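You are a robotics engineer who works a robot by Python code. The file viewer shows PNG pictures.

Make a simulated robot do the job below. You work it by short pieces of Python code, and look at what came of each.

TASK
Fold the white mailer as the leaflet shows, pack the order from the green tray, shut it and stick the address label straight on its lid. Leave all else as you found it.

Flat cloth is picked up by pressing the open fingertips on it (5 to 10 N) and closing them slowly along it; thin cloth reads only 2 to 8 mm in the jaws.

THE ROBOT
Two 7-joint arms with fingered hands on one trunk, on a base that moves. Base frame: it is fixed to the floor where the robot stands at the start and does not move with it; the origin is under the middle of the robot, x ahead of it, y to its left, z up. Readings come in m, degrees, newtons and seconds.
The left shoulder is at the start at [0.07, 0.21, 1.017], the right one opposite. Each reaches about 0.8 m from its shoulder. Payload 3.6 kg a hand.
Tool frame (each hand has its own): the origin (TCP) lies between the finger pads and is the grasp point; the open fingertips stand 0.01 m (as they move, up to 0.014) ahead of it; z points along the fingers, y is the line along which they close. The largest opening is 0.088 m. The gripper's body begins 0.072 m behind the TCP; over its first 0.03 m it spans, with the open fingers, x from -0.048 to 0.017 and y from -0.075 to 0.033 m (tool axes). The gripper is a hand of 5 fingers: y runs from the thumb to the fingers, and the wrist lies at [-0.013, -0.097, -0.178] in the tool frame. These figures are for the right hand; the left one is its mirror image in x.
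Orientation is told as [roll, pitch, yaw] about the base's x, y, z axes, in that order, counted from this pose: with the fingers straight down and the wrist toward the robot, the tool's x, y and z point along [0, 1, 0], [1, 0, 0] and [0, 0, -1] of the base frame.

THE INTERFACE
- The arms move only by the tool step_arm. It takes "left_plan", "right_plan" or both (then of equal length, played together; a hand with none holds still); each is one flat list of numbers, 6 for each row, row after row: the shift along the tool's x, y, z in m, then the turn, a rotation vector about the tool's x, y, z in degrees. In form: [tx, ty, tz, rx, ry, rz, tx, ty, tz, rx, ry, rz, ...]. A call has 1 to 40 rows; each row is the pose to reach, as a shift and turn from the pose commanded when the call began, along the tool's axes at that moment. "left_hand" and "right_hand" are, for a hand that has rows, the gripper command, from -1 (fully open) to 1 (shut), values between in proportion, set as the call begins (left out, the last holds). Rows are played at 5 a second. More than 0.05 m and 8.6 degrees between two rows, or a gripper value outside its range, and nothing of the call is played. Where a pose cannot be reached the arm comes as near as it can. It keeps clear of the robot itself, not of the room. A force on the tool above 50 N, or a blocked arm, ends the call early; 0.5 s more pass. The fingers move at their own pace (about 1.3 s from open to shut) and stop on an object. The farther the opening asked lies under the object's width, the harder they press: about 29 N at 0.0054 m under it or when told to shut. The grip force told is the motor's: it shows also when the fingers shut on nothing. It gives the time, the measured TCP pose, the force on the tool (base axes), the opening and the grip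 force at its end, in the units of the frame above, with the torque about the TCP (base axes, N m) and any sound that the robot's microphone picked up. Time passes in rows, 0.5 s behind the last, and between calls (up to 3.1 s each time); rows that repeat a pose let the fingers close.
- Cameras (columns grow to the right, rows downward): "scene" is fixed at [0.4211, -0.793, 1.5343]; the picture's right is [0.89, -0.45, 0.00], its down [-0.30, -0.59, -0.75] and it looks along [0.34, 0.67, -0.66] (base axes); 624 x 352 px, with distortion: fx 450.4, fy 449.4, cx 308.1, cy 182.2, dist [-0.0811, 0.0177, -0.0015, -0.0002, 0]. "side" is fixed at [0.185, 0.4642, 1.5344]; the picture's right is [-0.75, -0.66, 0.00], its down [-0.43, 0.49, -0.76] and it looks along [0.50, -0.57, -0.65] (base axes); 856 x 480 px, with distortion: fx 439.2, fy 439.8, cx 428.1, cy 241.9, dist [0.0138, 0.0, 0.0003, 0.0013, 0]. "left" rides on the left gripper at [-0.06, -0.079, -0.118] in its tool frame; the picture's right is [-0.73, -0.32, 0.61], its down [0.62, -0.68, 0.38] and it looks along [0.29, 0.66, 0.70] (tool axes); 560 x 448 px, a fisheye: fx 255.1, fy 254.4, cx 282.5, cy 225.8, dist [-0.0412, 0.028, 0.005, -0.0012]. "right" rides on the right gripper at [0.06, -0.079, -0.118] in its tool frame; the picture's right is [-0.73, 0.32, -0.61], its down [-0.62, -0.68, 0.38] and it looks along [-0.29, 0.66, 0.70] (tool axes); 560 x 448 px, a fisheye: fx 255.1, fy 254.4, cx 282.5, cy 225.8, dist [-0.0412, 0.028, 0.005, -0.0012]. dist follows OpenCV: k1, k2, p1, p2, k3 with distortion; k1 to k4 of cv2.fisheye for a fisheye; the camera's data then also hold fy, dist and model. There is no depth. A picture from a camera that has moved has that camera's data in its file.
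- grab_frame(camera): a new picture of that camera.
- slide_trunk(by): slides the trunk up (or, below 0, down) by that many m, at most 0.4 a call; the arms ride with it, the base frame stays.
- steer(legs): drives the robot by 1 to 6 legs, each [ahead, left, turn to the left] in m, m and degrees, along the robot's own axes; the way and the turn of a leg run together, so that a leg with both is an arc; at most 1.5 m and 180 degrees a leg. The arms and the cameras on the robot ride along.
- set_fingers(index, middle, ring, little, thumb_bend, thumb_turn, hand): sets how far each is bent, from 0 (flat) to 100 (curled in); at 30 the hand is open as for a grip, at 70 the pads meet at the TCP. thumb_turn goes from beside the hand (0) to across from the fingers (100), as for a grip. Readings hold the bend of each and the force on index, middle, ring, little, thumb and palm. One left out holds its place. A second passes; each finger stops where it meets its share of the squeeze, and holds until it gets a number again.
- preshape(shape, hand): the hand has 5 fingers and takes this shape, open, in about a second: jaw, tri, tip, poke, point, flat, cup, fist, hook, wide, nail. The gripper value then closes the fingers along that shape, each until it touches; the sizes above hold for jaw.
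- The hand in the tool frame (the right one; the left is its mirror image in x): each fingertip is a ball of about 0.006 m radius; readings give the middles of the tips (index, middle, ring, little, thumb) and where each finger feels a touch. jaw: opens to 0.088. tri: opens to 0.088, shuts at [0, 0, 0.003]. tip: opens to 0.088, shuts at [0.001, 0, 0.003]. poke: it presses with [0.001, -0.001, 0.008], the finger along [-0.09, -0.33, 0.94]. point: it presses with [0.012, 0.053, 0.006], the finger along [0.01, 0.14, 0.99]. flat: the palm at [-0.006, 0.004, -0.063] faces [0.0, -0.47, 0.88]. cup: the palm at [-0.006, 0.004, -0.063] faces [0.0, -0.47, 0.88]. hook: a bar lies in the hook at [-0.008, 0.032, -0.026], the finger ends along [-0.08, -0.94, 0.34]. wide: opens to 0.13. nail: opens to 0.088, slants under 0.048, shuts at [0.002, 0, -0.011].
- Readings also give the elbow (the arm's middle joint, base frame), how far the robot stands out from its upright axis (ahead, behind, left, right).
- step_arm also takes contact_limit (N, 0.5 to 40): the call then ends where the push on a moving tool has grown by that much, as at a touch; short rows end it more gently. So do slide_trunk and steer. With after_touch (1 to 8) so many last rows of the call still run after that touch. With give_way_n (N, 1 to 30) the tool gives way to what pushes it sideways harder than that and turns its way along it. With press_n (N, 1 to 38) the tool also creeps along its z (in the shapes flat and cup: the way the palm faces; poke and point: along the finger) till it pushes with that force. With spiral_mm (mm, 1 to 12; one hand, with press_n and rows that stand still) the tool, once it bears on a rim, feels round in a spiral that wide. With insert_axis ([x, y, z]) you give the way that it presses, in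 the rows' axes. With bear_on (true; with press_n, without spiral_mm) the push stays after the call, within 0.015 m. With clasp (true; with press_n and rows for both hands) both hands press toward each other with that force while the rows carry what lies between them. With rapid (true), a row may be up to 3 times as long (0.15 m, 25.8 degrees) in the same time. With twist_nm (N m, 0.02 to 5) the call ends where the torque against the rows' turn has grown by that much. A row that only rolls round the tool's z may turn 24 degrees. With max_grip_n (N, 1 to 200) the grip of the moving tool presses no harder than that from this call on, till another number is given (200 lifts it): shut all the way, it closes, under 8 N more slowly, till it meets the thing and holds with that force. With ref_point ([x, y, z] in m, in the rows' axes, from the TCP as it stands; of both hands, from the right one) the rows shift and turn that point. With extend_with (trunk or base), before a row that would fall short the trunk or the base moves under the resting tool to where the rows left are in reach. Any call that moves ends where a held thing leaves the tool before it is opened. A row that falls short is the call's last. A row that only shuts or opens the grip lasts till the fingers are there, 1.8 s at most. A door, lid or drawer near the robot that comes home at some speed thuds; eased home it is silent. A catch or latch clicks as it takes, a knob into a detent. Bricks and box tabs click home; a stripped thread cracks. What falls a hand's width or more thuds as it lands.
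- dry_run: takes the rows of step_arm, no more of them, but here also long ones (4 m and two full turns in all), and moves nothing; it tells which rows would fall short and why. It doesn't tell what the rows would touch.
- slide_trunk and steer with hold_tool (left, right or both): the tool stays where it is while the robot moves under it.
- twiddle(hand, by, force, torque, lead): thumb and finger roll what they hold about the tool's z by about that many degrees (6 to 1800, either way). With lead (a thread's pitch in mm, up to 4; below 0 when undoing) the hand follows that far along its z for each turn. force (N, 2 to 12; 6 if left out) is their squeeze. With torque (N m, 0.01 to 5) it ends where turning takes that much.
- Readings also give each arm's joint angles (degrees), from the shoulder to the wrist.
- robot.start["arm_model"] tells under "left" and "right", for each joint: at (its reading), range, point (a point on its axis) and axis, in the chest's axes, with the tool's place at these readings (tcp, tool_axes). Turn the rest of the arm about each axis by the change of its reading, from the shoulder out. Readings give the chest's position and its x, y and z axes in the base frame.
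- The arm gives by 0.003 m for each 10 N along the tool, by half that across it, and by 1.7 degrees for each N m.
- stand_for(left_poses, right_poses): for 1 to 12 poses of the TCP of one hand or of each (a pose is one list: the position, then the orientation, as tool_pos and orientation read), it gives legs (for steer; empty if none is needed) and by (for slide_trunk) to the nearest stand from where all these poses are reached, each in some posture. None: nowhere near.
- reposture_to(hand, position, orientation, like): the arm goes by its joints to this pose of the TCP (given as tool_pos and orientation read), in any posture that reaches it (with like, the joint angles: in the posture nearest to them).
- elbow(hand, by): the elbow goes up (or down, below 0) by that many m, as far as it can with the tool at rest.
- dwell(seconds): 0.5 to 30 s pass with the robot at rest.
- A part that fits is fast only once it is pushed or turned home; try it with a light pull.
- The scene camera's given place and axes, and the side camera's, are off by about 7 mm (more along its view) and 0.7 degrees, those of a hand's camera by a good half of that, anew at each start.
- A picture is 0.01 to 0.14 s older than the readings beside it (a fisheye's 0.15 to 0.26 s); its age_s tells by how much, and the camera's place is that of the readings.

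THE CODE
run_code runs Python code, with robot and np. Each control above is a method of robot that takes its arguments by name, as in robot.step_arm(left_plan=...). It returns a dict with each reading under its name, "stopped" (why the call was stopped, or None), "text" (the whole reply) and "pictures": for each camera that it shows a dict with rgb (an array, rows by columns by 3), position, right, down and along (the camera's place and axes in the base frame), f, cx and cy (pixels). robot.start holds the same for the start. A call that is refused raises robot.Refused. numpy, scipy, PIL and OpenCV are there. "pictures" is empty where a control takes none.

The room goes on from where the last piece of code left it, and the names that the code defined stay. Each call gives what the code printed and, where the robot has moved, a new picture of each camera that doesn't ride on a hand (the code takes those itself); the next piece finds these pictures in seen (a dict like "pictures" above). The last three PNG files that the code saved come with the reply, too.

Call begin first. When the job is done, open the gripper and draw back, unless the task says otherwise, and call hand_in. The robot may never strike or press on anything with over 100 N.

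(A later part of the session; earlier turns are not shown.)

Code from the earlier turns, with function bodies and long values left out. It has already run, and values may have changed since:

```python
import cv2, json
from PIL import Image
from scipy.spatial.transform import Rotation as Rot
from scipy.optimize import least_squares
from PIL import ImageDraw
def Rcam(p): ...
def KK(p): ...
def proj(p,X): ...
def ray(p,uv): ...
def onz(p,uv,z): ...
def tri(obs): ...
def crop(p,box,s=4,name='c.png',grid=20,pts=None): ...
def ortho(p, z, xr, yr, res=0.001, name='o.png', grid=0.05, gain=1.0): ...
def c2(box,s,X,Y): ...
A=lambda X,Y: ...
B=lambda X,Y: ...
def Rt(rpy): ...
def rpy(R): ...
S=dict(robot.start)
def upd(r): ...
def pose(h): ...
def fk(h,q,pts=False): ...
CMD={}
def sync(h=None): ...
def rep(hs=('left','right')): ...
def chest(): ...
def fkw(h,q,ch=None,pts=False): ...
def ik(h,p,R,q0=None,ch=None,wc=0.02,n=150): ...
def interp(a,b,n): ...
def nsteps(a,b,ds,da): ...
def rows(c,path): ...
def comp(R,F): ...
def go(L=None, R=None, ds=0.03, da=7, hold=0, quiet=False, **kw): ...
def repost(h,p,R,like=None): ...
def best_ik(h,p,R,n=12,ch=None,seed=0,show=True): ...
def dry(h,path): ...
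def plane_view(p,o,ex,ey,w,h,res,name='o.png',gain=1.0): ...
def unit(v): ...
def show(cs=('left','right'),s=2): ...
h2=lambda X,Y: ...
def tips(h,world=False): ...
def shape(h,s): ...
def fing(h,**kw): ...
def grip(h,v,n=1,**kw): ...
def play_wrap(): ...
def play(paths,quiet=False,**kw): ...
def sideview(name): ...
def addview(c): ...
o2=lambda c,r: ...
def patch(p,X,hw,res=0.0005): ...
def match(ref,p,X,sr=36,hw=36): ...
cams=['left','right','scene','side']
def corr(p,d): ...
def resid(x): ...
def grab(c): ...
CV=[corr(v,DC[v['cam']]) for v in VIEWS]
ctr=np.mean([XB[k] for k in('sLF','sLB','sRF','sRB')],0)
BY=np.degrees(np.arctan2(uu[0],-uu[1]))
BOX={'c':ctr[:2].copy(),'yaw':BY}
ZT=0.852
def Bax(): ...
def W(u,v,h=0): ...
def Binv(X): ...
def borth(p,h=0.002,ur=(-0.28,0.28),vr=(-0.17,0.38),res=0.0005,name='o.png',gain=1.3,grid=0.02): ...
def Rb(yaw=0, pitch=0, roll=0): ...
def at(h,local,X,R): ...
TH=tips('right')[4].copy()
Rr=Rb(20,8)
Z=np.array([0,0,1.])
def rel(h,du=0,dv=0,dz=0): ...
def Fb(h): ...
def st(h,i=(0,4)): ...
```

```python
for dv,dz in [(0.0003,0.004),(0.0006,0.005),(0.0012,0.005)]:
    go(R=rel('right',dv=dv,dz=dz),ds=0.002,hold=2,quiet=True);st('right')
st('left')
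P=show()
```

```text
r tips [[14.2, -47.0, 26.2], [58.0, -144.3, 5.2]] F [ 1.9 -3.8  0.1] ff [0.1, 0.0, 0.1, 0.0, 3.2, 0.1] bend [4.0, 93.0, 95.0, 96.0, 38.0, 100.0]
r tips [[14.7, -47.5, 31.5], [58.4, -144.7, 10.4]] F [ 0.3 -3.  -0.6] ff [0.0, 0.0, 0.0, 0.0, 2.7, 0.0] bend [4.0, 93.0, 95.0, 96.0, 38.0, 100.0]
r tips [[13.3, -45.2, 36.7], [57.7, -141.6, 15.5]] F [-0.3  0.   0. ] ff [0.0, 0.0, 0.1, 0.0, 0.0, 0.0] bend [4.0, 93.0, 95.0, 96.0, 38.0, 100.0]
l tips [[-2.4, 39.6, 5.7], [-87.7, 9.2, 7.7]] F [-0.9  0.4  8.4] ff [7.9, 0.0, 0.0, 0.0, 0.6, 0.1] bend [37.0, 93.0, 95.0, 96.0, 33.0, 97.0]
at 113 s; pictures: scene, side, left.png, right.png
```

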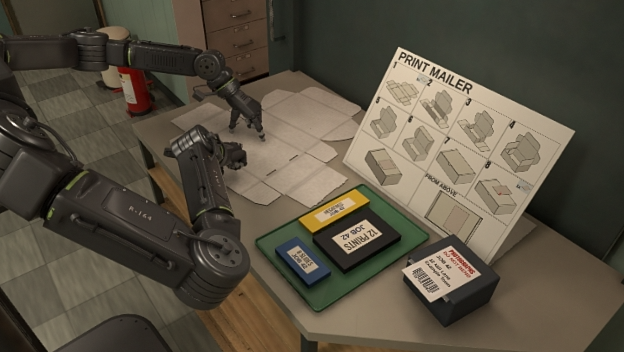

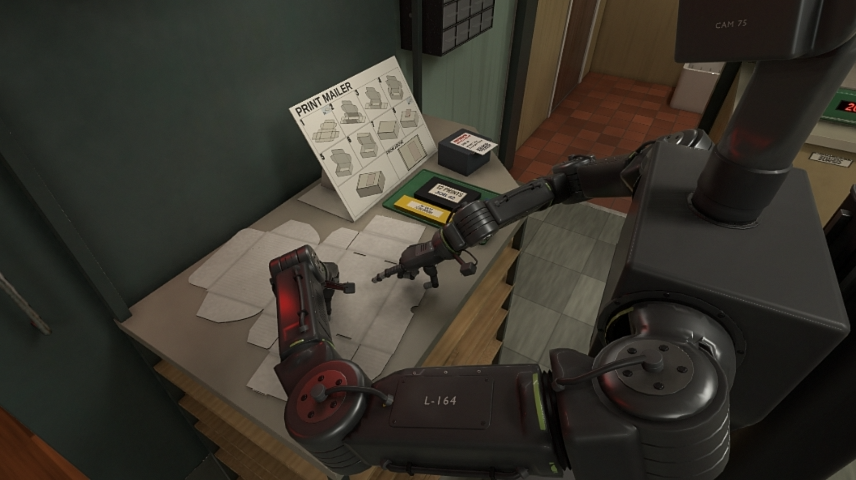

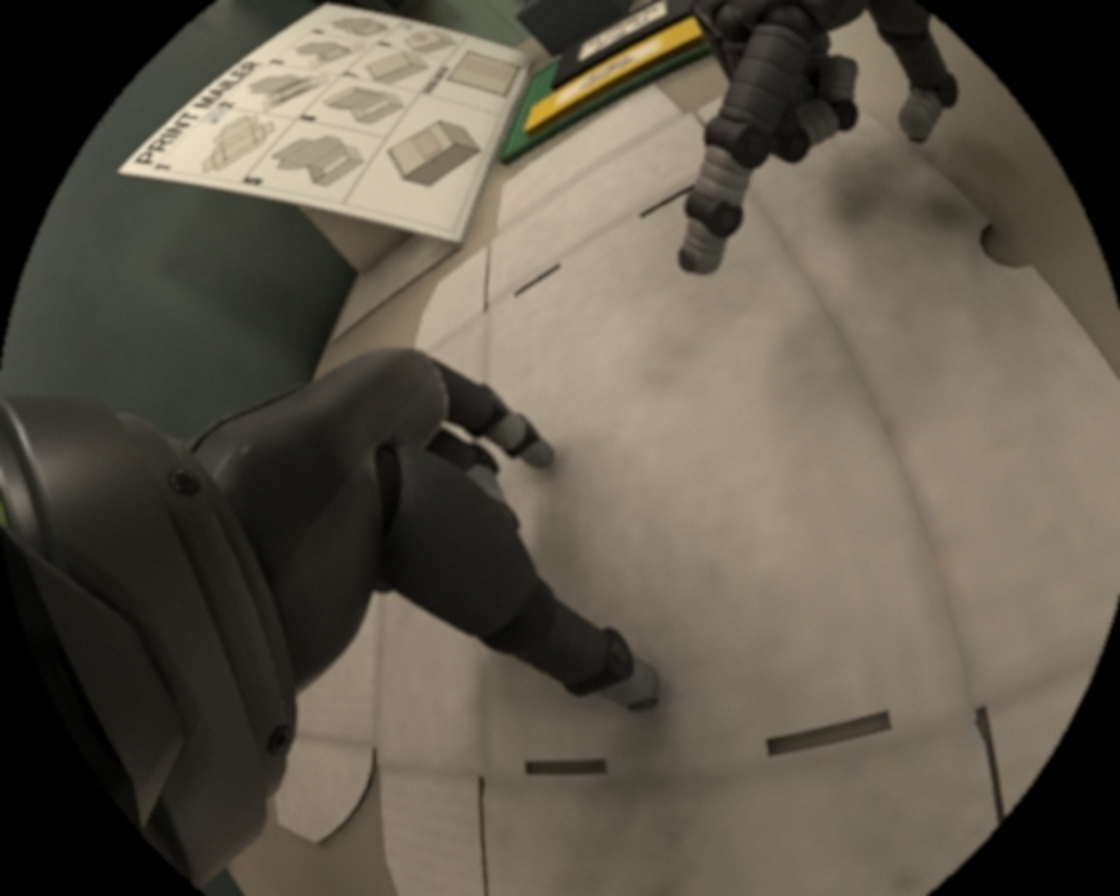

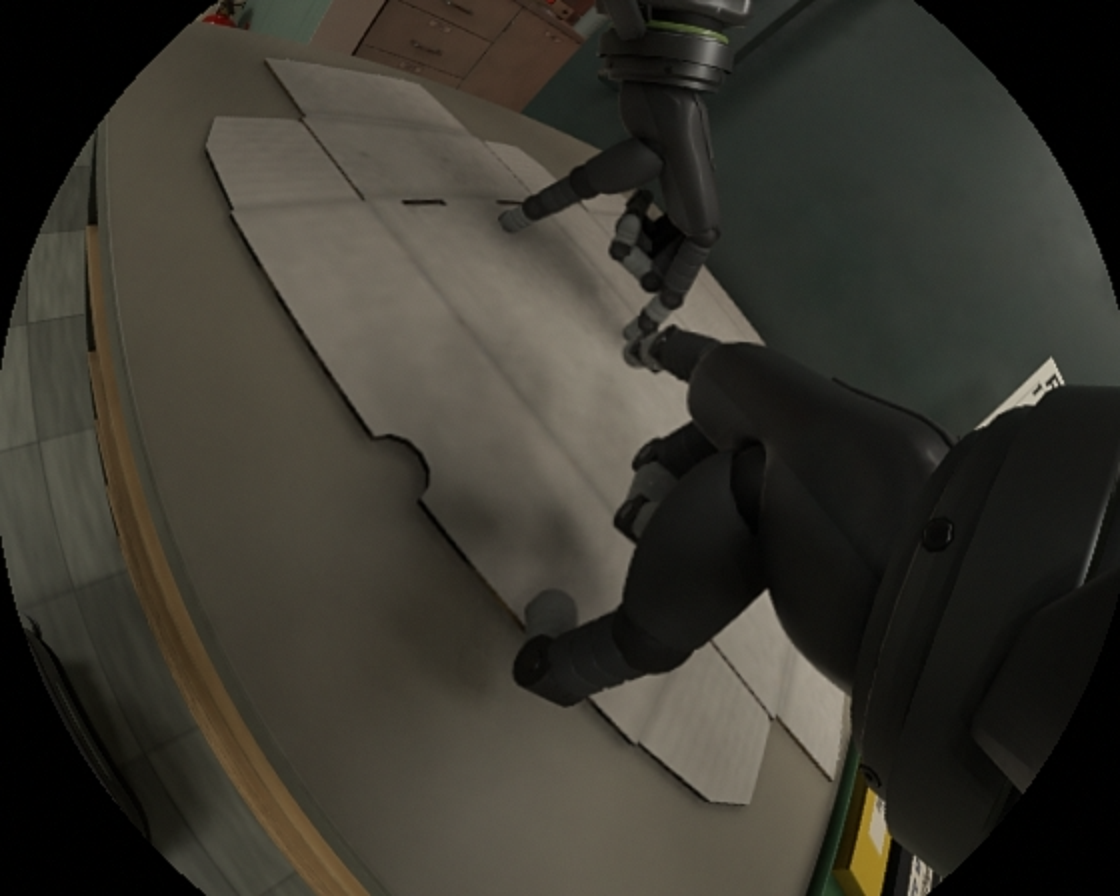

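```python
go(R=rel('right',du=0.03,dv=-0.01,dz=0.08),quiet=True)
ortho(CV[1],0.852,(0.42,1.14),(-0.3,0.5),0.0008,'a.png',gain=1.3);ortho(CV[0],0.852,(0.42,1.14),(-0.62,0.45),0.001,'b.png',gain=1.3)
```

```text
at 116 s; pictures: scene, side, a.png, b.png
```

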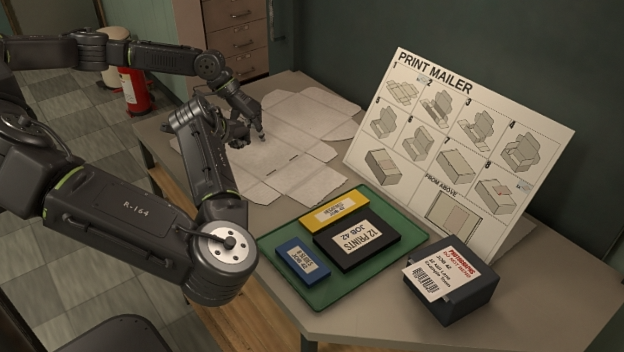

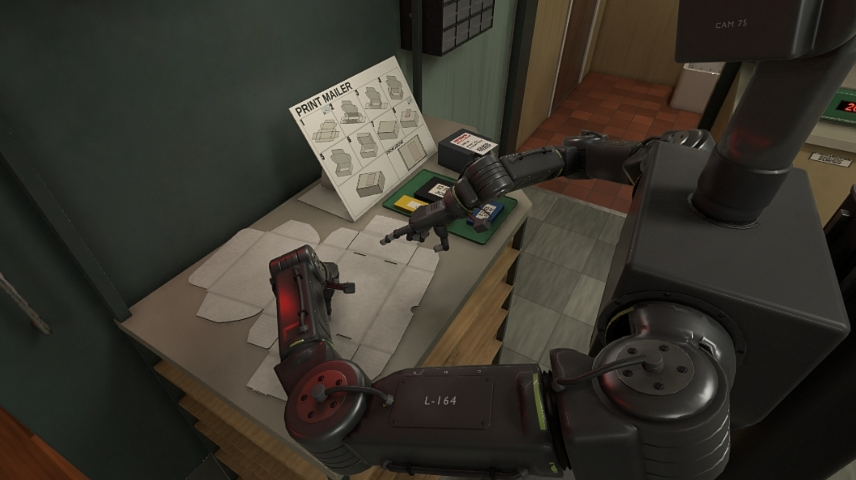

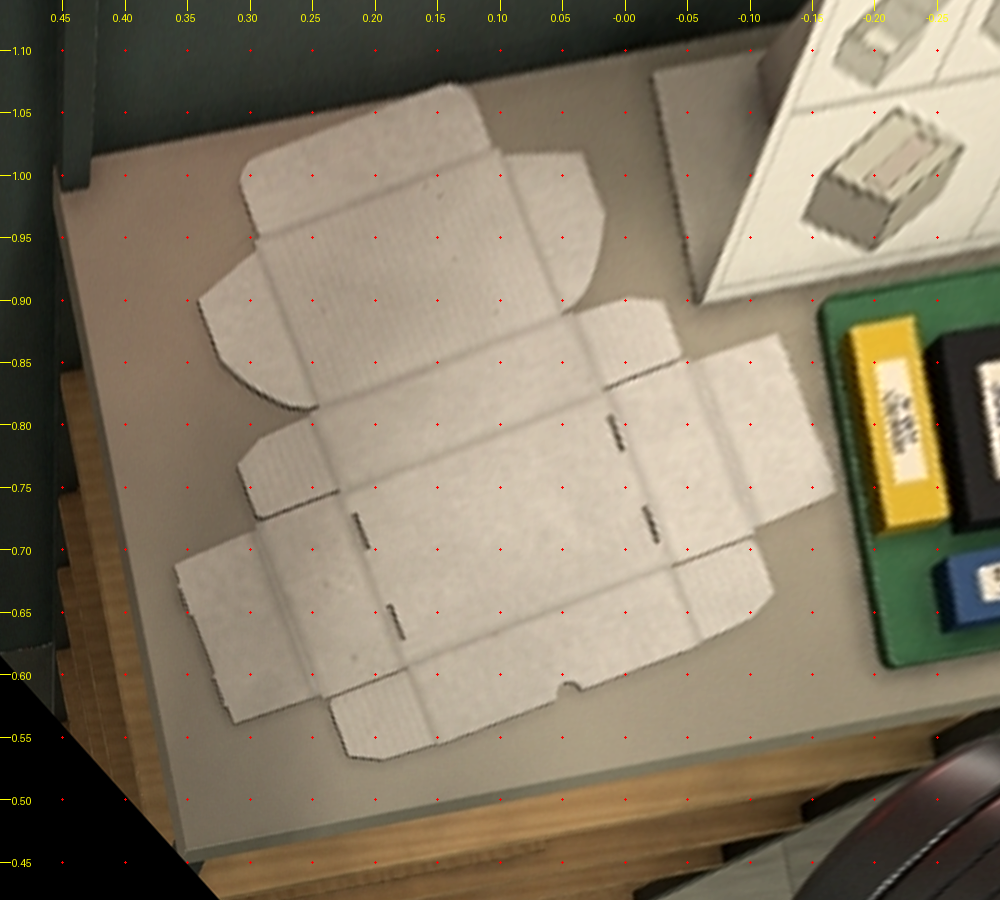

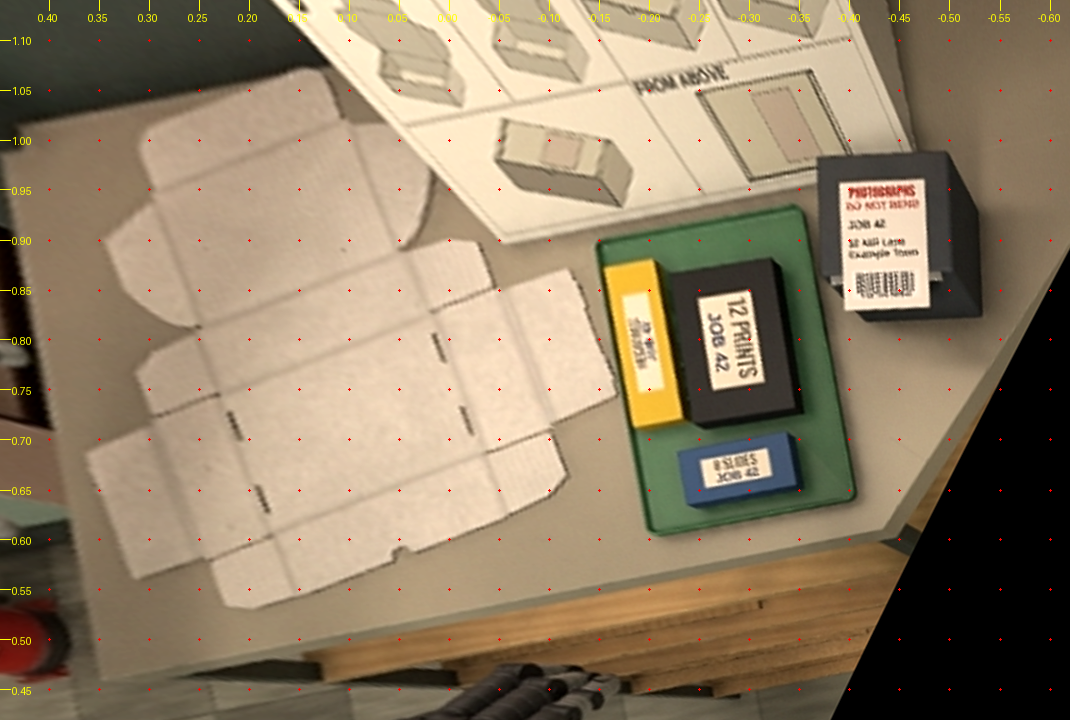

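```python
TO=np.array([0.459,0.352]);TY=10.9;Ta=np.array([np.sin(np.radians(TY)),-np.cos(np.radians(TY))]);Tb=np.array([np.cos(np.radians(TY)),np.sin(np.radians(TY))])
def Tw(a,b): return TO+a*Ta+b*Tb
def Tinv(X): d=np.array(X)[...,:2]-TO;return np.stack([d@Ta,d@Tb],-1)
PAN={'base':(None,None,[(-115,-73),(115,-73),(115,73),(-115,73)]),
'front':('base',((0,-73),(-1,0)),[(-113,-73),(113,-73),(113,-142),(11,-142),(0,-131),(-11,-142),(-113,-142)]),
'back':('base',((0,73),(1,0)),[(-113,73),(113,73),(113,141),(-113,141)]),
'lid':('back',((0,141),(1,0)),[(-104,141),(104,141),(104,286),(-104,286)]),
'tuck':('lid',((0,286),(1,0)),[(-99,286),(99,286),(99,335),(85,350),(-85,350),(-99,335)])}
for s,n in((1,'R'),(-1,'L')):
    m=lambda P:[(s*a,b) for a,b in P]
    PAN['eF'+n]=('front',((s*113,0),(0,-s)),m([(113,-76),(181,-77),(181,-124),(157,-137),(113,-140)]))
    PAN['eB'+n]=('back',((s*113,0),(0,-s)),m([(113,76),(181,77),(181,124),(157,137),(113,139)]))
    PAN['wing'+n]=('lid',((s*104,0),(0,-s)),m([(104,144),(125,152),(147,177),(163,210),(163,260),(104,280)]))
    PAN['side'+n]=('base',((s*115,0),(0,-s)),m([(115,-74),(184,-74),(184,74),(115,74)]))
    PAN['strip'+n]=('side'+n,((s*184,0),(0,-s)),m([(184,-72),(190,-72),(190,72),(184,72)]))
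    PAN['in'+n]=('strip'+n,((s*190,0),(0,-s)),m([(190,-71),(257,-68),(257,68),(190,71)]))
    for t in(1,-1): PAN['slot%s%d'%(n,t)]=('base',((0,0),(1,0)),m([(106.5,t*24),(111.5,t*24),(111.5,t*54),(106.5,t*54)]))
ANG={k:0. for k in PAN}
def panT(k,ang=None):
    ang=ang or ANG
    if PAN[k][0] is None: return np.eye(3),np.zeros(3)
    R,t=panT(PAN[k][0],ang);(p,a)=PAN[k][1];p=np.array([p[0],p[1],0.])/1000
    Q=Rot.from_rotvec(np.array([a[0],a[1],0.])*ang[k],degrees=True).as_matrix()
    return R@Q,t+R@(p-Q@p)
HC=0.002
def pp(k,u,v,w=0,ang=None):
    R,t=panT(k,ang);return R@np.array([u,v,w])/1000+t
def pw(k,u,v,w=0,ang=None):
    x=pp(k,u,v,w,ang);return W(x[0],x[1],x[2]+HC)
def overlay(p,box=None,s=2,name='o.png',only=None,gain=1.2,pts=None,wire=True):
    H,Wd=p['rgb'].shape[:2];box=box or (0,0,Wd,H);x0,y0,x1,y1=box
    q=dict(p);q['rgb']=np.clip(p['rgb']*gain,0,255).astype(np.uint8)
    im=crop(q,box,s,name,grid=20 if s>=3 else 50,pts=pts);d=ImageDraw.Draw(im)
    for k in (only or PAN) if wire else []:
        P=np.array([pw(k,*q) for q in PAN[k][2]]);P=np.vstack([P,P[:1]])
        X=np.vstack([np.linspace(P[i],P[i+1],8) for i in range(len(P)-1)]);uv=proj(p,X)
        d.line([((a-x0+.5)*s,(b-y0+.5)*s) for a,b in uv],fill=(0,255,255),width=1)
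    im.save(name)
def rigid(ps,c0,y0,c1,y1):
    Q=Rot.from_euler('z',y1-y0,degrees=True).as_matrix();return (np.r_[c1,0]+Q@(ps[0]-np.r_[c0,0]),Q@ps[1])
sync('left');go(L=rel('left',dz=0.04),quiet=True)
shape('left','poke');shape('right','poke')
go(L=(W(-0.07,0.0,0.025),Rb(-45)),R=(W(0.075,0.0,0.06),Rb(50)));go(R=(W(0.075,0.0,0.025),Rb(50)),hold=2)
print(tips('left')[0],tips('right')[0])
overlay(grab('right'),name='a.png');overlay(grab('left'),name='b.png')
```

```text
L p [0.6912 0.1609 0.8755] o [0.3, 0.8, -24.2] F [-0.7, 0.1, 0.7] w 0.0001 g 0.0 ff [0.1, 0.1, 0.0, 0.0, 0.1, 0.0] q [69, 31, -85, 90, 57, -51, 25]
R p [0.7435 0.0254 0.9122] o [0.1, 0.1, 71.0] F [0.3, -1.5, -0.1] w 0.0 g 0.0 ff [0.1, 0.1, 0.0, 0.0, 0.0, 0.0] q [62, 36, -64, 85, 75, -60, -15]
R p [0.7448 0.025  0.8771] o [0.1, 0.1, 70.9] F [0.3, 0.0, 0.4] w 0.0 g 0.1 ff [0.1, 0.0, 0.0, 0.0, 0.0, 0.0] q [58, 34, -65, 82, 74, -56, -17]
[-0.0014  0.0004  0.002 ] [ 0.0018 -0.0005  0.0023]
at 125 s; pictures: scene, side, a.png, b.png
```

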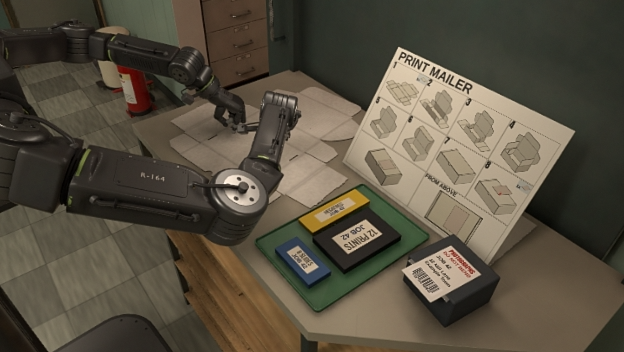

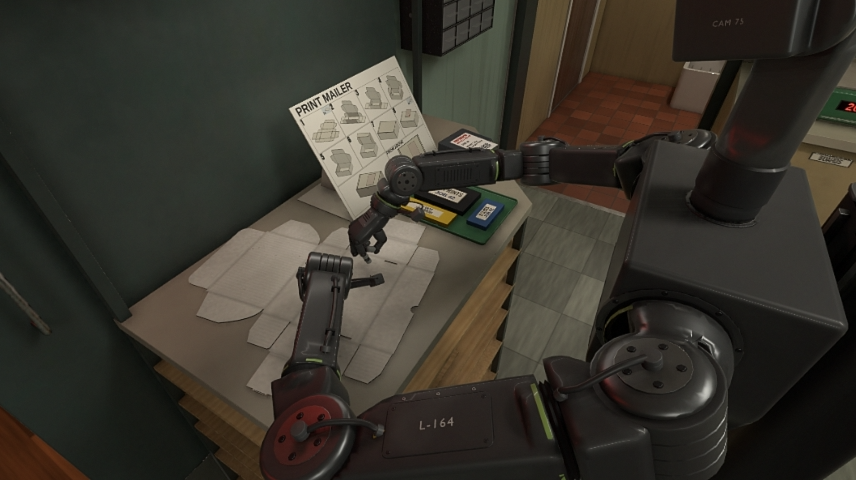

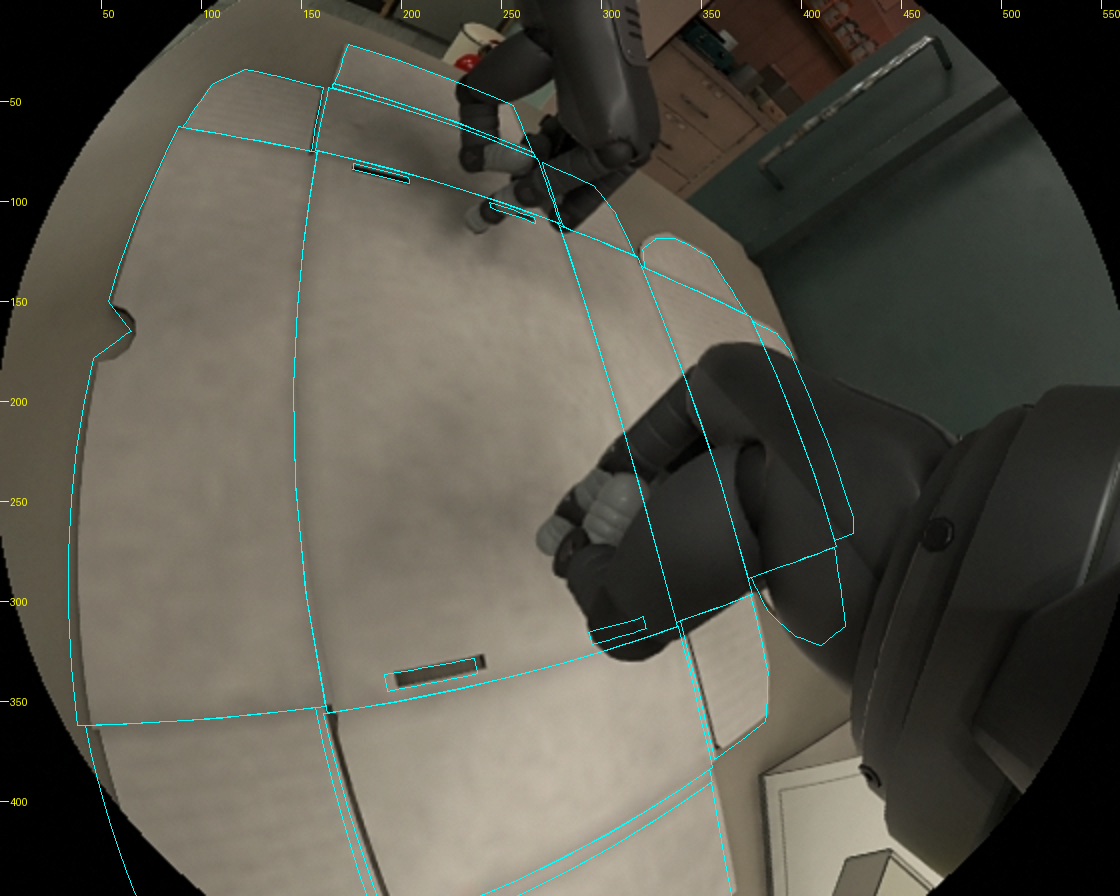

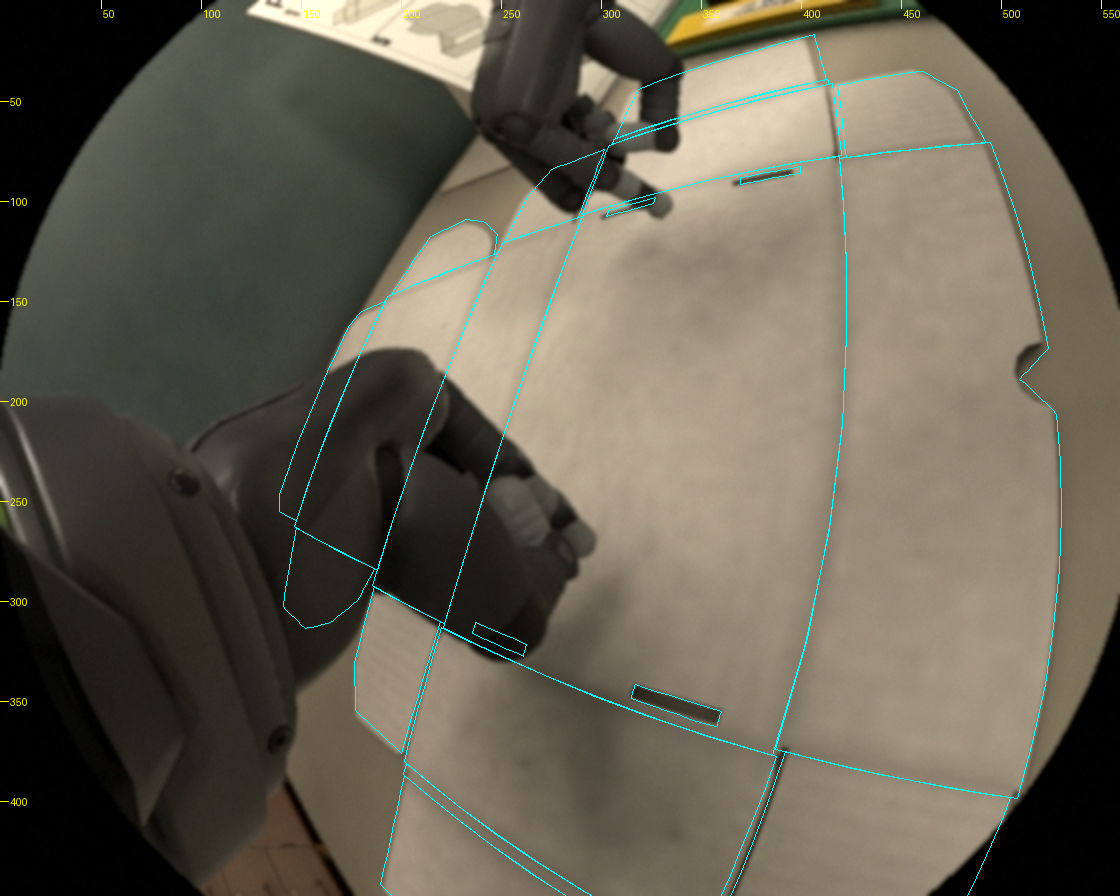

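```python
go(L=(W(-0.07,0.0,0.004),Rb(-45)),ds=0.003,contact_limit=2);go(R=(W(0.075,0.0,0.004),Rb(50)),ds=0.003,contact_limit=2)
play({h:[CMD[h]]*5 for h in CMD},press_n=4);st('left',[0]);st('right',[0])
BOX['c']=BOX['c']+np.array([0.0014,0.0005]);BOX['yaw']+=0.6
def drag(way,n=12,press=4):
    c0,y0=BOX['c'].copy(),BOX['yaw'];paths={h:[] for h in CMD};c,y=c0,y0
    for c1,y1 in way:
        for t in np.linspace(0,1,n+1)[1:]:
            for h in paths: paths[h].append(rigid(CMD[h],c0,y0,c+(np.array(c1)-c)*t,y+(y1-y)*t))
        c,y=np.array(c1),y1
    r=play(paths,press_n=press)
    if not r['stopped']: BOX['c'],BOX['yaw']=c,y
drag([(Tw(0.265,0.165),18)],n=12)
overlay(grab('right'),name='a.png');overlay(grab('left'),name='b.png')
```

```text
>> stopped in row 6 (left hand): the force on the tool changed by as much as was asked; the commanded pose now lies on the row's line, as far along as the tool got
STOPPED stopped in row 6 (left hand): the force on the tool changed by as much as was asked; the commanded pose now lies on the row's line, as far along as the tool got
L p [0.6914 0.1613 0.8624] o [0.3, 0.8, -24.2] F [0.3, 1.4, 0.4] w 0.0001 g 0.0 ff [1.2, 0.0, 0.1, 0.1, 0.0, 0.1] q [68, 31, -85, 89, 56, -50, 25]
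>> stopped in row 7 (right hand): the force on the tool changed by as much as was asked; the commanded pose now lies on the row's line, as far along as the tool got
STOPPED stopped in row 7 (right hand): the force on the tool changed by as much as was asked; the commanded pose now lies on the row's line, as far along as the tool got
R p [0.7446 0.025  0.8626] o [0.1, 0.1, 70.9] F [-0.4, -0.3, 0.5] w 0.0 g 0.0 ff [0.4, 0.0, 0.1, 0.0, 0.0, 0.0] q [57, 34, -65, 81, 73, -55, -18]
L p [0.691  0.1625 0.8626] o [0.2, 0.8, -24.1] F [0.8, -0.2, 2.3] w 0.0001 g 0.0 ff [2.8, 0.1, 0.1, 0.0, 0.0, 0.1] q [68, 31, -85, 89, 56, -49, 25]
R p [0.7441 0.0245 0.8627] o [0.1, 0.0, 70.9] F [0.7, 0.2, 4.2] w 0.0 g 0.1 ff [4.1, 0.1, 0.0, 0.0, 0.1, 0.0] q [57, 34, -65, 81, 73, -55, -18]
l tips [[-69.1, -1.7, 9.1]] F [0.5 0.7 2.3] ff [2.8, 0.1, 0.1, 0.0, 0.0, 0.1] bend [71.0, 93.0, 95.0, 96.0, 100.0, 100.0]
r tips [[75.2, -0.3, 8.7]] F [0.1 0.7 4.2] ff [4.1, 0.1, 0.0, 0.0, 0.1, 0.0] bend [71.0, 93.0, 95.0, 96.0, 100.0, 100.0]
L p [0.6482 0.1892 0.8624] o [0.3, 0.7, -27.7] F [1.3, -0.2, 3.2] w 0.0001 g 0.1 ff [4.1, 0.0, 0.0, 0.0, 0.0, 0.1] q [66, 40, -85, 98, 58, -48, 21]
R p [0.6955 0.0497 0.8619] o [0.0, -0.2, 67.6] F [1.9, -2.4, 6.6] w 0.0 g 0.1 ff [6.7, 0.0, 0.1, 0.1, 0.0, 0.0] q [54, 35, -66, 93, 62, -55, -1]
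at 133 s; pictures: scene, side, a.png, b.png
```

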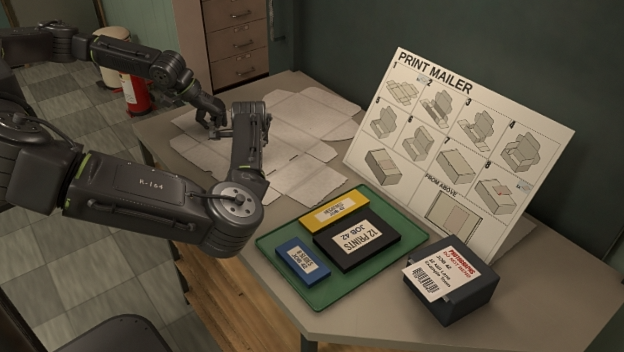

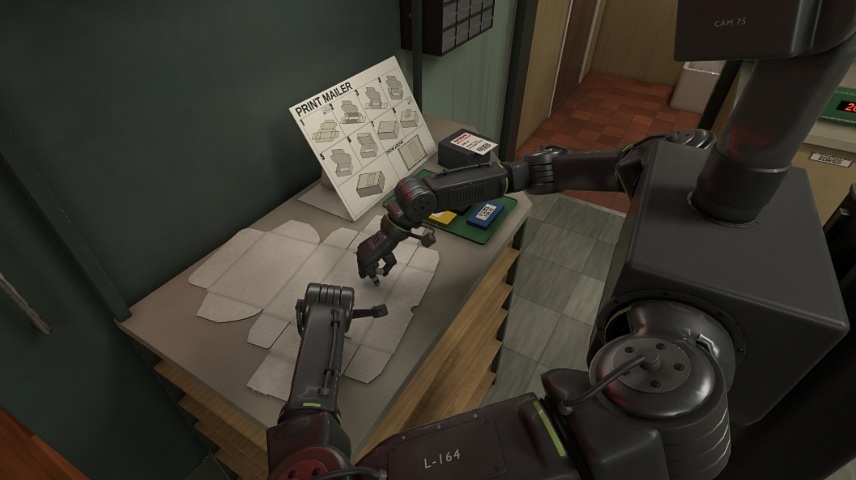

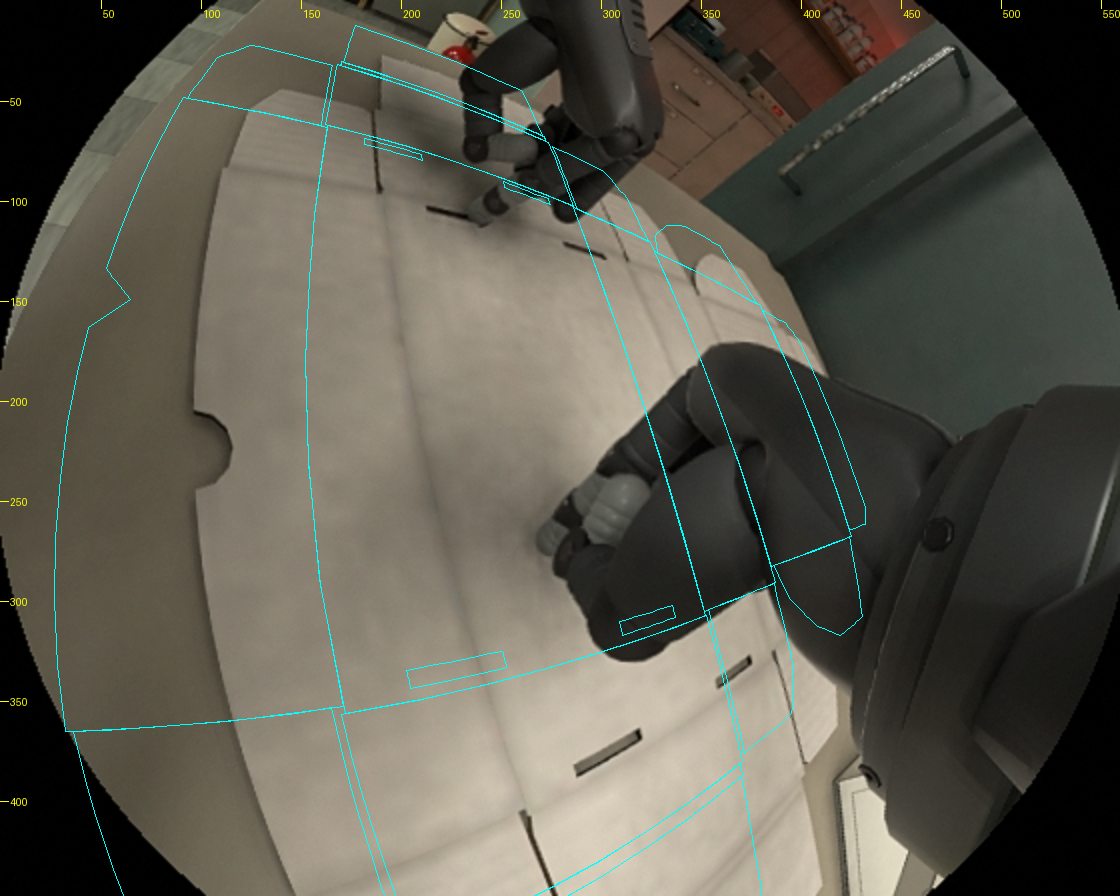

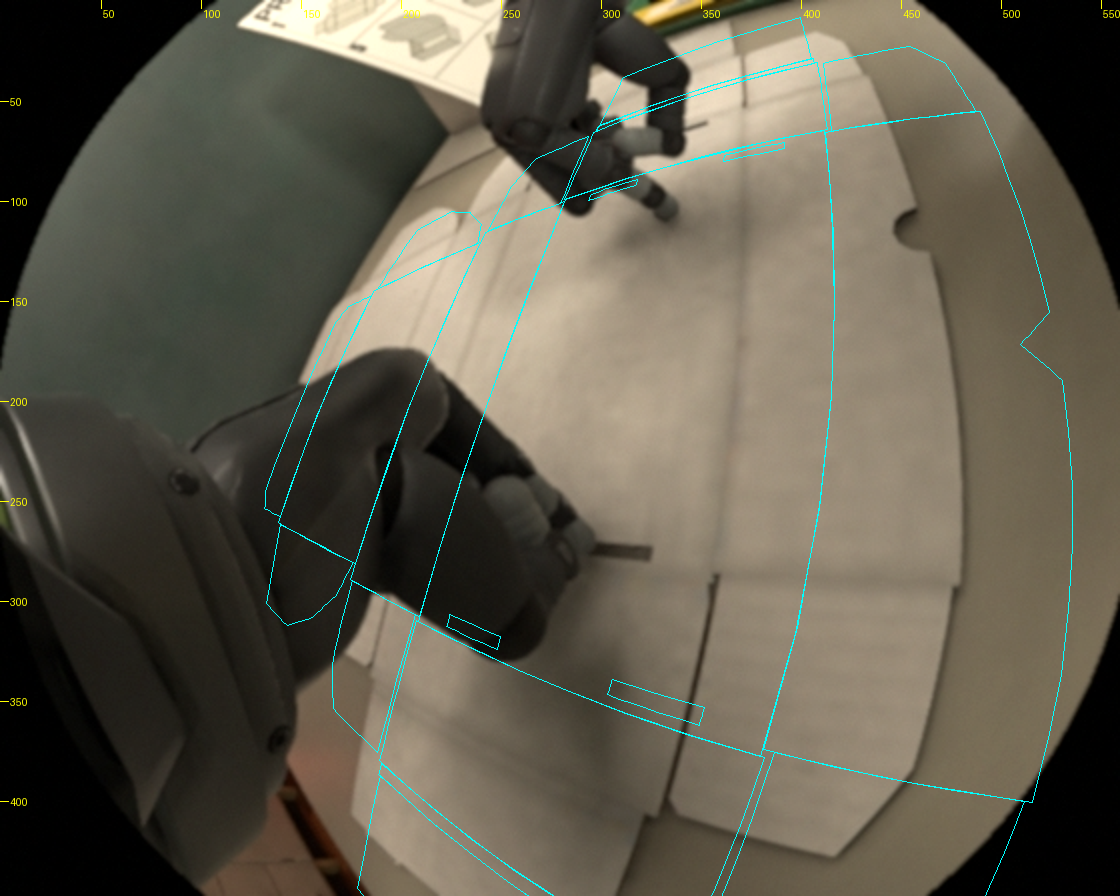

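```python
BOX['c']=ctr[:2]+np.array([0.0014,0.0005]);BOX['yaw']=BY+0.6
go(L=rel('left',dz=0.04),R=rel('right',dz=0.04),quiet=True)
go(L=(W(-0.12,-0.04,0.04),Rb(-45)),R=(W(0.125,-0.04,0.04),Rb(50)),quiet=True)
FK_IDX={}
for h in CMD:
    shape(h,'point');print(S[h+'_bend'],tips(h).tolist())
    fing(h,index=14);robot.dwell(seconds=0.5);r=upd(robot.dwell(seconds=0.5));print(S[h+'_bend'],tips(h).tolist())
t,R=pose('left');p=grab('right');Image.fromarray(p['rgb']).resize((1120,896),Image.BICUBIC).save('a.png')
```

```text
[26.0, 98.0, 96.0, 95.0, 99.0, 63.0] [[-0.012, 0.0561, -0.002], [0.0076, -0.0053, -0.0458], [0.0199, -0.0092, -0.0482], [0.0329, -0.0093, -0.0509], [-0.0151, 0.0281, -0.0223]]
[15.0, 100.0, 100.0, 100.0, 99.0, 86.0] [[-0.0064, 0.0657, -0.006], [0.0076, -0.0064, -0.0481], [0.0202, -0.008, -0.0522], [0.0313, -0.0078, -0.0556], [-0.0156, 0.0262, -0.0224]]
[27.0, 96.0, 98.0, 96.0, 100.0, 59.0] [[0.0119, 0.055, -0.0011], [-0.008, -0.0069, -0.0439], [-0.0208, -0.0086, -0.0499], [-0.0314, -0.009, -0.0511], [0.0156, 0.0269, -0.0223]]
[15.0, 100.0, 100.0, 99.0, 99.0, 87.0] [[0.0069, 0.0684, -0.0086], [-0.0074, -0.0058, -0.048], [-0.0206, -0.0076, -0.0533], [-0.031, -0.0078, -0.056], [0.0144, 0.0263, -0.0219]]
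at 144 s; pictures: scene, side, a.png
```

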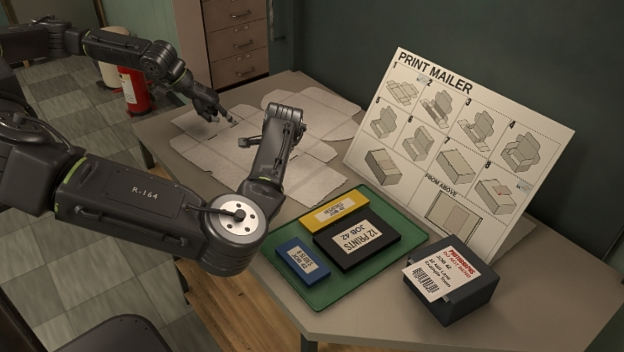

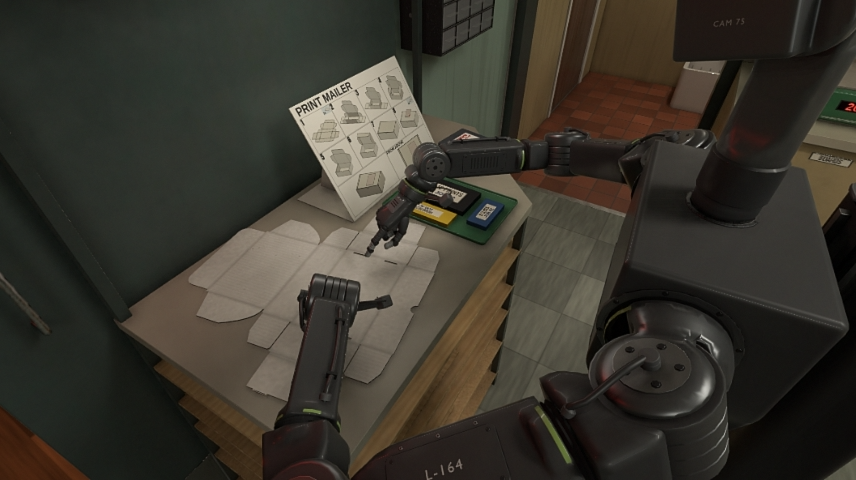

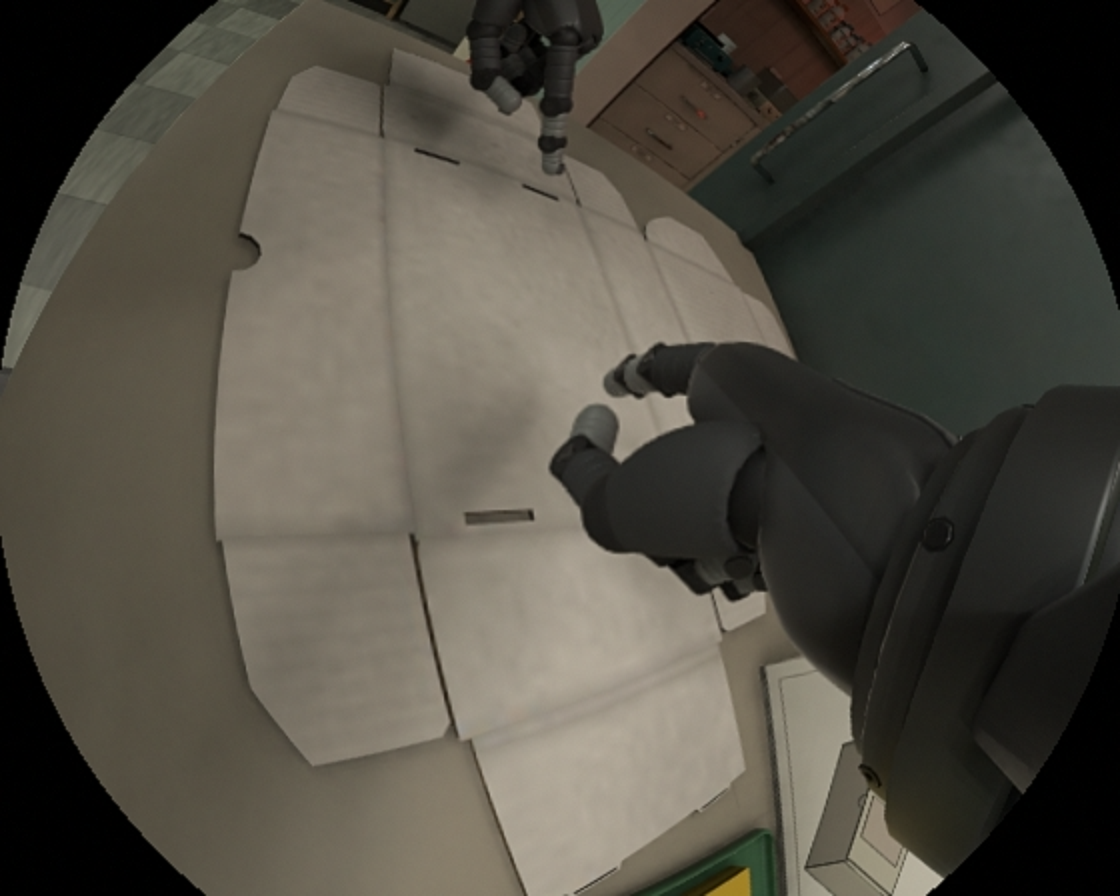

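```python
IT={h:tips(h)[0].copy() for h in CMD}
def tipto(h,X,R,i=0): return at(h,tips(h)[i],X,R)
go(L=tipto('left',W(-0.07,0.02,0.025),Rb(-45)),R=tipto('right',W(0.075,0.02,0.025),Rb(50)),quiet=True)
go(L=rel('left',dz=-0.025),ds=0.003,contact_limit=1.5,quiet=True);go(R=rel('right',dz=-0.025),ds=0.003,contact_limit=1.5,quiet=True)
st('left',[0]);st('right',[0])
play({h:[CMD[h]]*5 for h in CMD},press_n=3,quiet=True);st('left',[0]);st('right',[0])
drag([(Tw(0.28,0.18),19.5)],n=10,press=3);st('left',[0]);st('right',[0])
overlay(grab('right'),name='a.png')
```

```text
>> stopped in row 9 (left hand): the force on the tool changed by as much as was asked; the commanded pose now lies on the row's line, as far along as the tool got
STOPPED stopped in row 9 (left hand): the force on the tool changed by as much as was asked; the commanded pose now lies on the row's line, as far along as the tool got
>> stopped in row 9 (right hand): the force on the tool changed by as much as was asked; the commanded pose now lies on the row's line, as far along as the tool got
STOPPED stopped in row 9 (right hand): the force on the tool changed by as much as was asked; the commanded pose now lies on the row's line, as far along as the tool got
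l tips [[-68.3, 21.7, 6.7]] F [ 0.6 -0.   0.1] ff [0.0, 0.0, 0.0, 0.0, 0.1, 0.1] bend [15.0, 100.0, 100.0, 100.0, 99.0, 86.0]
r tips [[75.6, 16.7, 4.3]] F [-1.5  1.4  2.6] ff [3.6, 0.0, 0.0, 0.0, 0.0, 0.0] bend [15.0, 100.0, 100.0, 99.0, 99.0, 87.0]
l tips [[-69.4, 20.4, 4.3]] F [-0.2 -0.   3.8] ff [3.8, 0.1, 0.1, 0.1, 0.0, 0.1] bend [14.0, 100.0, 100.0, 100.0, 99.0, 86.0]
r tips [[76.3, 17.3, 3.9]] F [-0.8  1.7  5.7] ff [5.7, 0.1, 0.0, 0.0, 0.0, 0.0] bend [14.0, 100.0, 100.0, 99.0, 99.0, 87.0]
L p [0.6284 0.2173 0.8455] o [0.1, -0.4, -25.4] F [1.3, 0.3, 1.8] w 0.034 g 0.5 ff [1.5, 0.0, 0.1, 0.1, 0.0, 0.1] q [62, 46, -83, 102, 55, -45, 22]
R p [ 0.7131 -0.0221  0.847 ] o [0.0, -0.4, 69.3] F [-1.9, 0.8, 3.0] w 0.0319 g 1.4 ff [3.1, 0.1, 0.1, 0.0, 0.1, 0.0] q [50, 43, -62, 92, 71, -53, -15]
l tips [[-62.6, 24.2, 5.6]] F [0.2 1.3 1.8] ff [1.5, 0.0, 0.1, 0.1, 0.0, 0.1] bend [8.0, 100.0, 100.0, 100.0, 99.0, 86.0]
r tips [[76.6, 19.5, 4.7]] F [-1.4 -1.5  3. ] ff [3.1, 0.1, 0.1, 0.0, 0.1, 0.0] bend [12.0, 100.0, 100.0, 99.0, 99.0, 87.0]
at 154 s; pictures: scene, side, a.png
```

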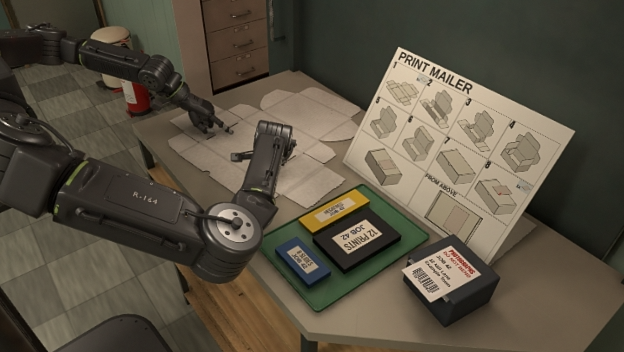

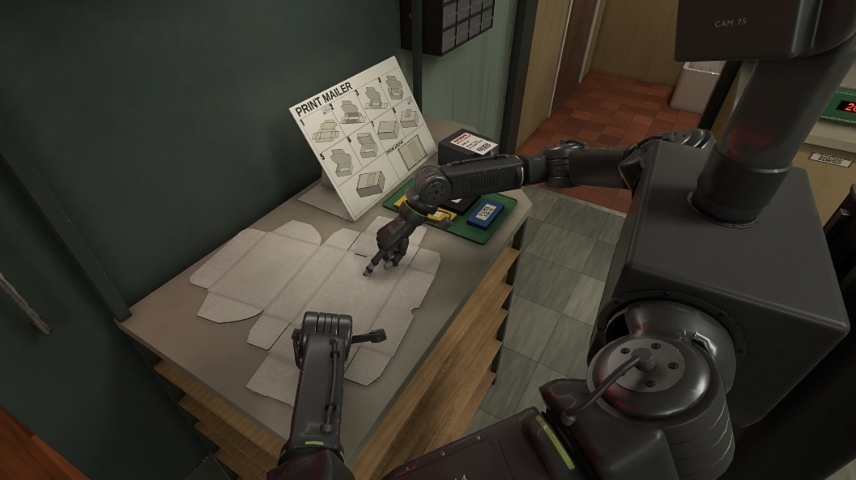

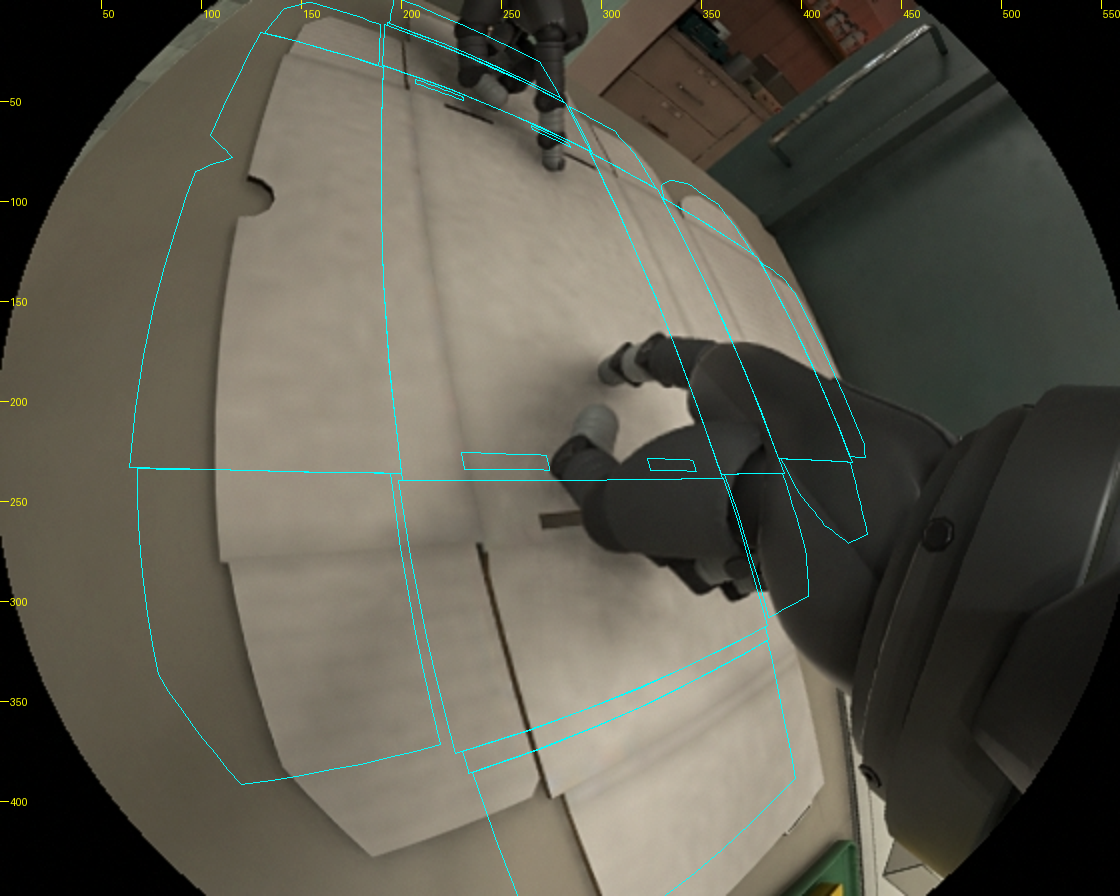

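```python
BOX0={'c':ctr[:2].copy(),'yaw':BY}
BOX['c']=ctr[:2]+np.array([0.0014,0.0005]);BOX['yaw']=BY+0.6
def Wf(B,u,v,h):
    a=np.radians(B['yaw']);return np.r_[B['c'],ZT]+np.multiply.outer(u,[np.sin(a),-np.cos(a),0])+np.multiply.outer(v,[np.cos(a),np.sin(a),0])+np.array([0,0,h])
def bpatch(p,B,u,v,hw,res=0.0005):
    a=np.arange(-hw,hw+1)*res;Aa,Bb=np.meshgrid(a,a,indexing='ij')
    uv=proj(p,Wf(B,u+Aa.ravel(),v+Bb.ravel(),0.002)).astype(np.float32)
    g=cv2.cvtColor(p['rgb'],cv2.COLOR_RGB2GRAY).astype(np.float32)
    return cv2.remap(g,uv[:,0].reshape(Aa.shape),uv[:,1].reshape(Aa.shape),cv2.INTER_CUBIC)
FEAT={'sLF':(-109,-39),'sLB':(-109,39),'sRF':(109,-39),'sRB':(109,39),'notch':(0,-136),'iLB':(-257,66),'iRF':(256,-67),'eRF':(181,-125),'eRB':(179,125),'eLB':(-182,123),'wL':(-165,255),'wR':(160,253),'cLF':(-114,-77),'cRF':(114,-75),'cLB':(-112,74),'cRB':(113,76),'hL':(-106,143),'hR':(106,144),'gR':(186,-73),'gL':(-180,-76),'gRB':(181,77)}
def locate(ps,feats=None,sr=24,thr=0.88,apply=True):
    A_=[];B_=[];names=[]
    for p in ps:
        for k in feats or FEAT:
            u,v=np.array(FEAT[k])/1000;uv=proj(p,W(u,v,0.002))[0];H,Wd=p['rgb'].shape[:2]
            if not(10<uv[0]<Wd-10 and 10<uv[1]<H-10): continue
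            hw=40 if k[0]=='s' else 32
            T=cv2.GaussianBlur(bpatch(CV[3],BOX0,u,v,hw),(0,0),2.0);I=cv2.GaussianBlur(bpatch(p,BOX,u,v,hw+sr),(0,0),1.5)
            m=cv2.matchTemplate(I,T,cv2.TM_CCOEFF_NORMED);i,j=np.unravel_index(m.argmax(),m.shape)
            if m[i,j]<thr or i in(0,2*sr) or j in(0,2*sr): continue
            A_.append((u,v));B_.append(W(u+(i-sr)*0.0005,v+(j-sr)*0.0005)[:2]);names.append(p['cam'][0]+':'+k)
    if len(A_)<2: print('locate failed',names);return
    A_=np.array(A_);B_=np.array(B_)
    f=lambda x:((Wf({'c':x[:2],'yaw':x[2]},A_[:,0],A_[:,1],0)[:,:2]-B_)*1000).ravel()
    s=least_squares(f,np.r_[BOX['c'],BOX['yaw']],loss='soft_l1',x_scale=[.001,.001,.3])
    print('locate n',len(A_),'shift mm',np.round((s.x[:2]-BOX['c'])*1000,1),'dyaw',round(s.x[2]-BOX['yaw'],2),'med res',round(np.median(np.abs(s.fun)),2),'->',s.x,names if len(names)<7 else '')
    if apply: BOX['c']=s.x[:2];BOX['yaw']=s.x[2]
go(L=rel('left',dz=0.05),R=rel('right',dz=0.05),hold=2,quiet=True)
locate([grab(c) for c in cams])
```

```text
locate n 59 shift mm [-3.6  1.7] dyaw -0.56 med res 0.62 -> [ 0.7137  0.0986 20.783 ]
at 155 s; pictures: scene, side
```

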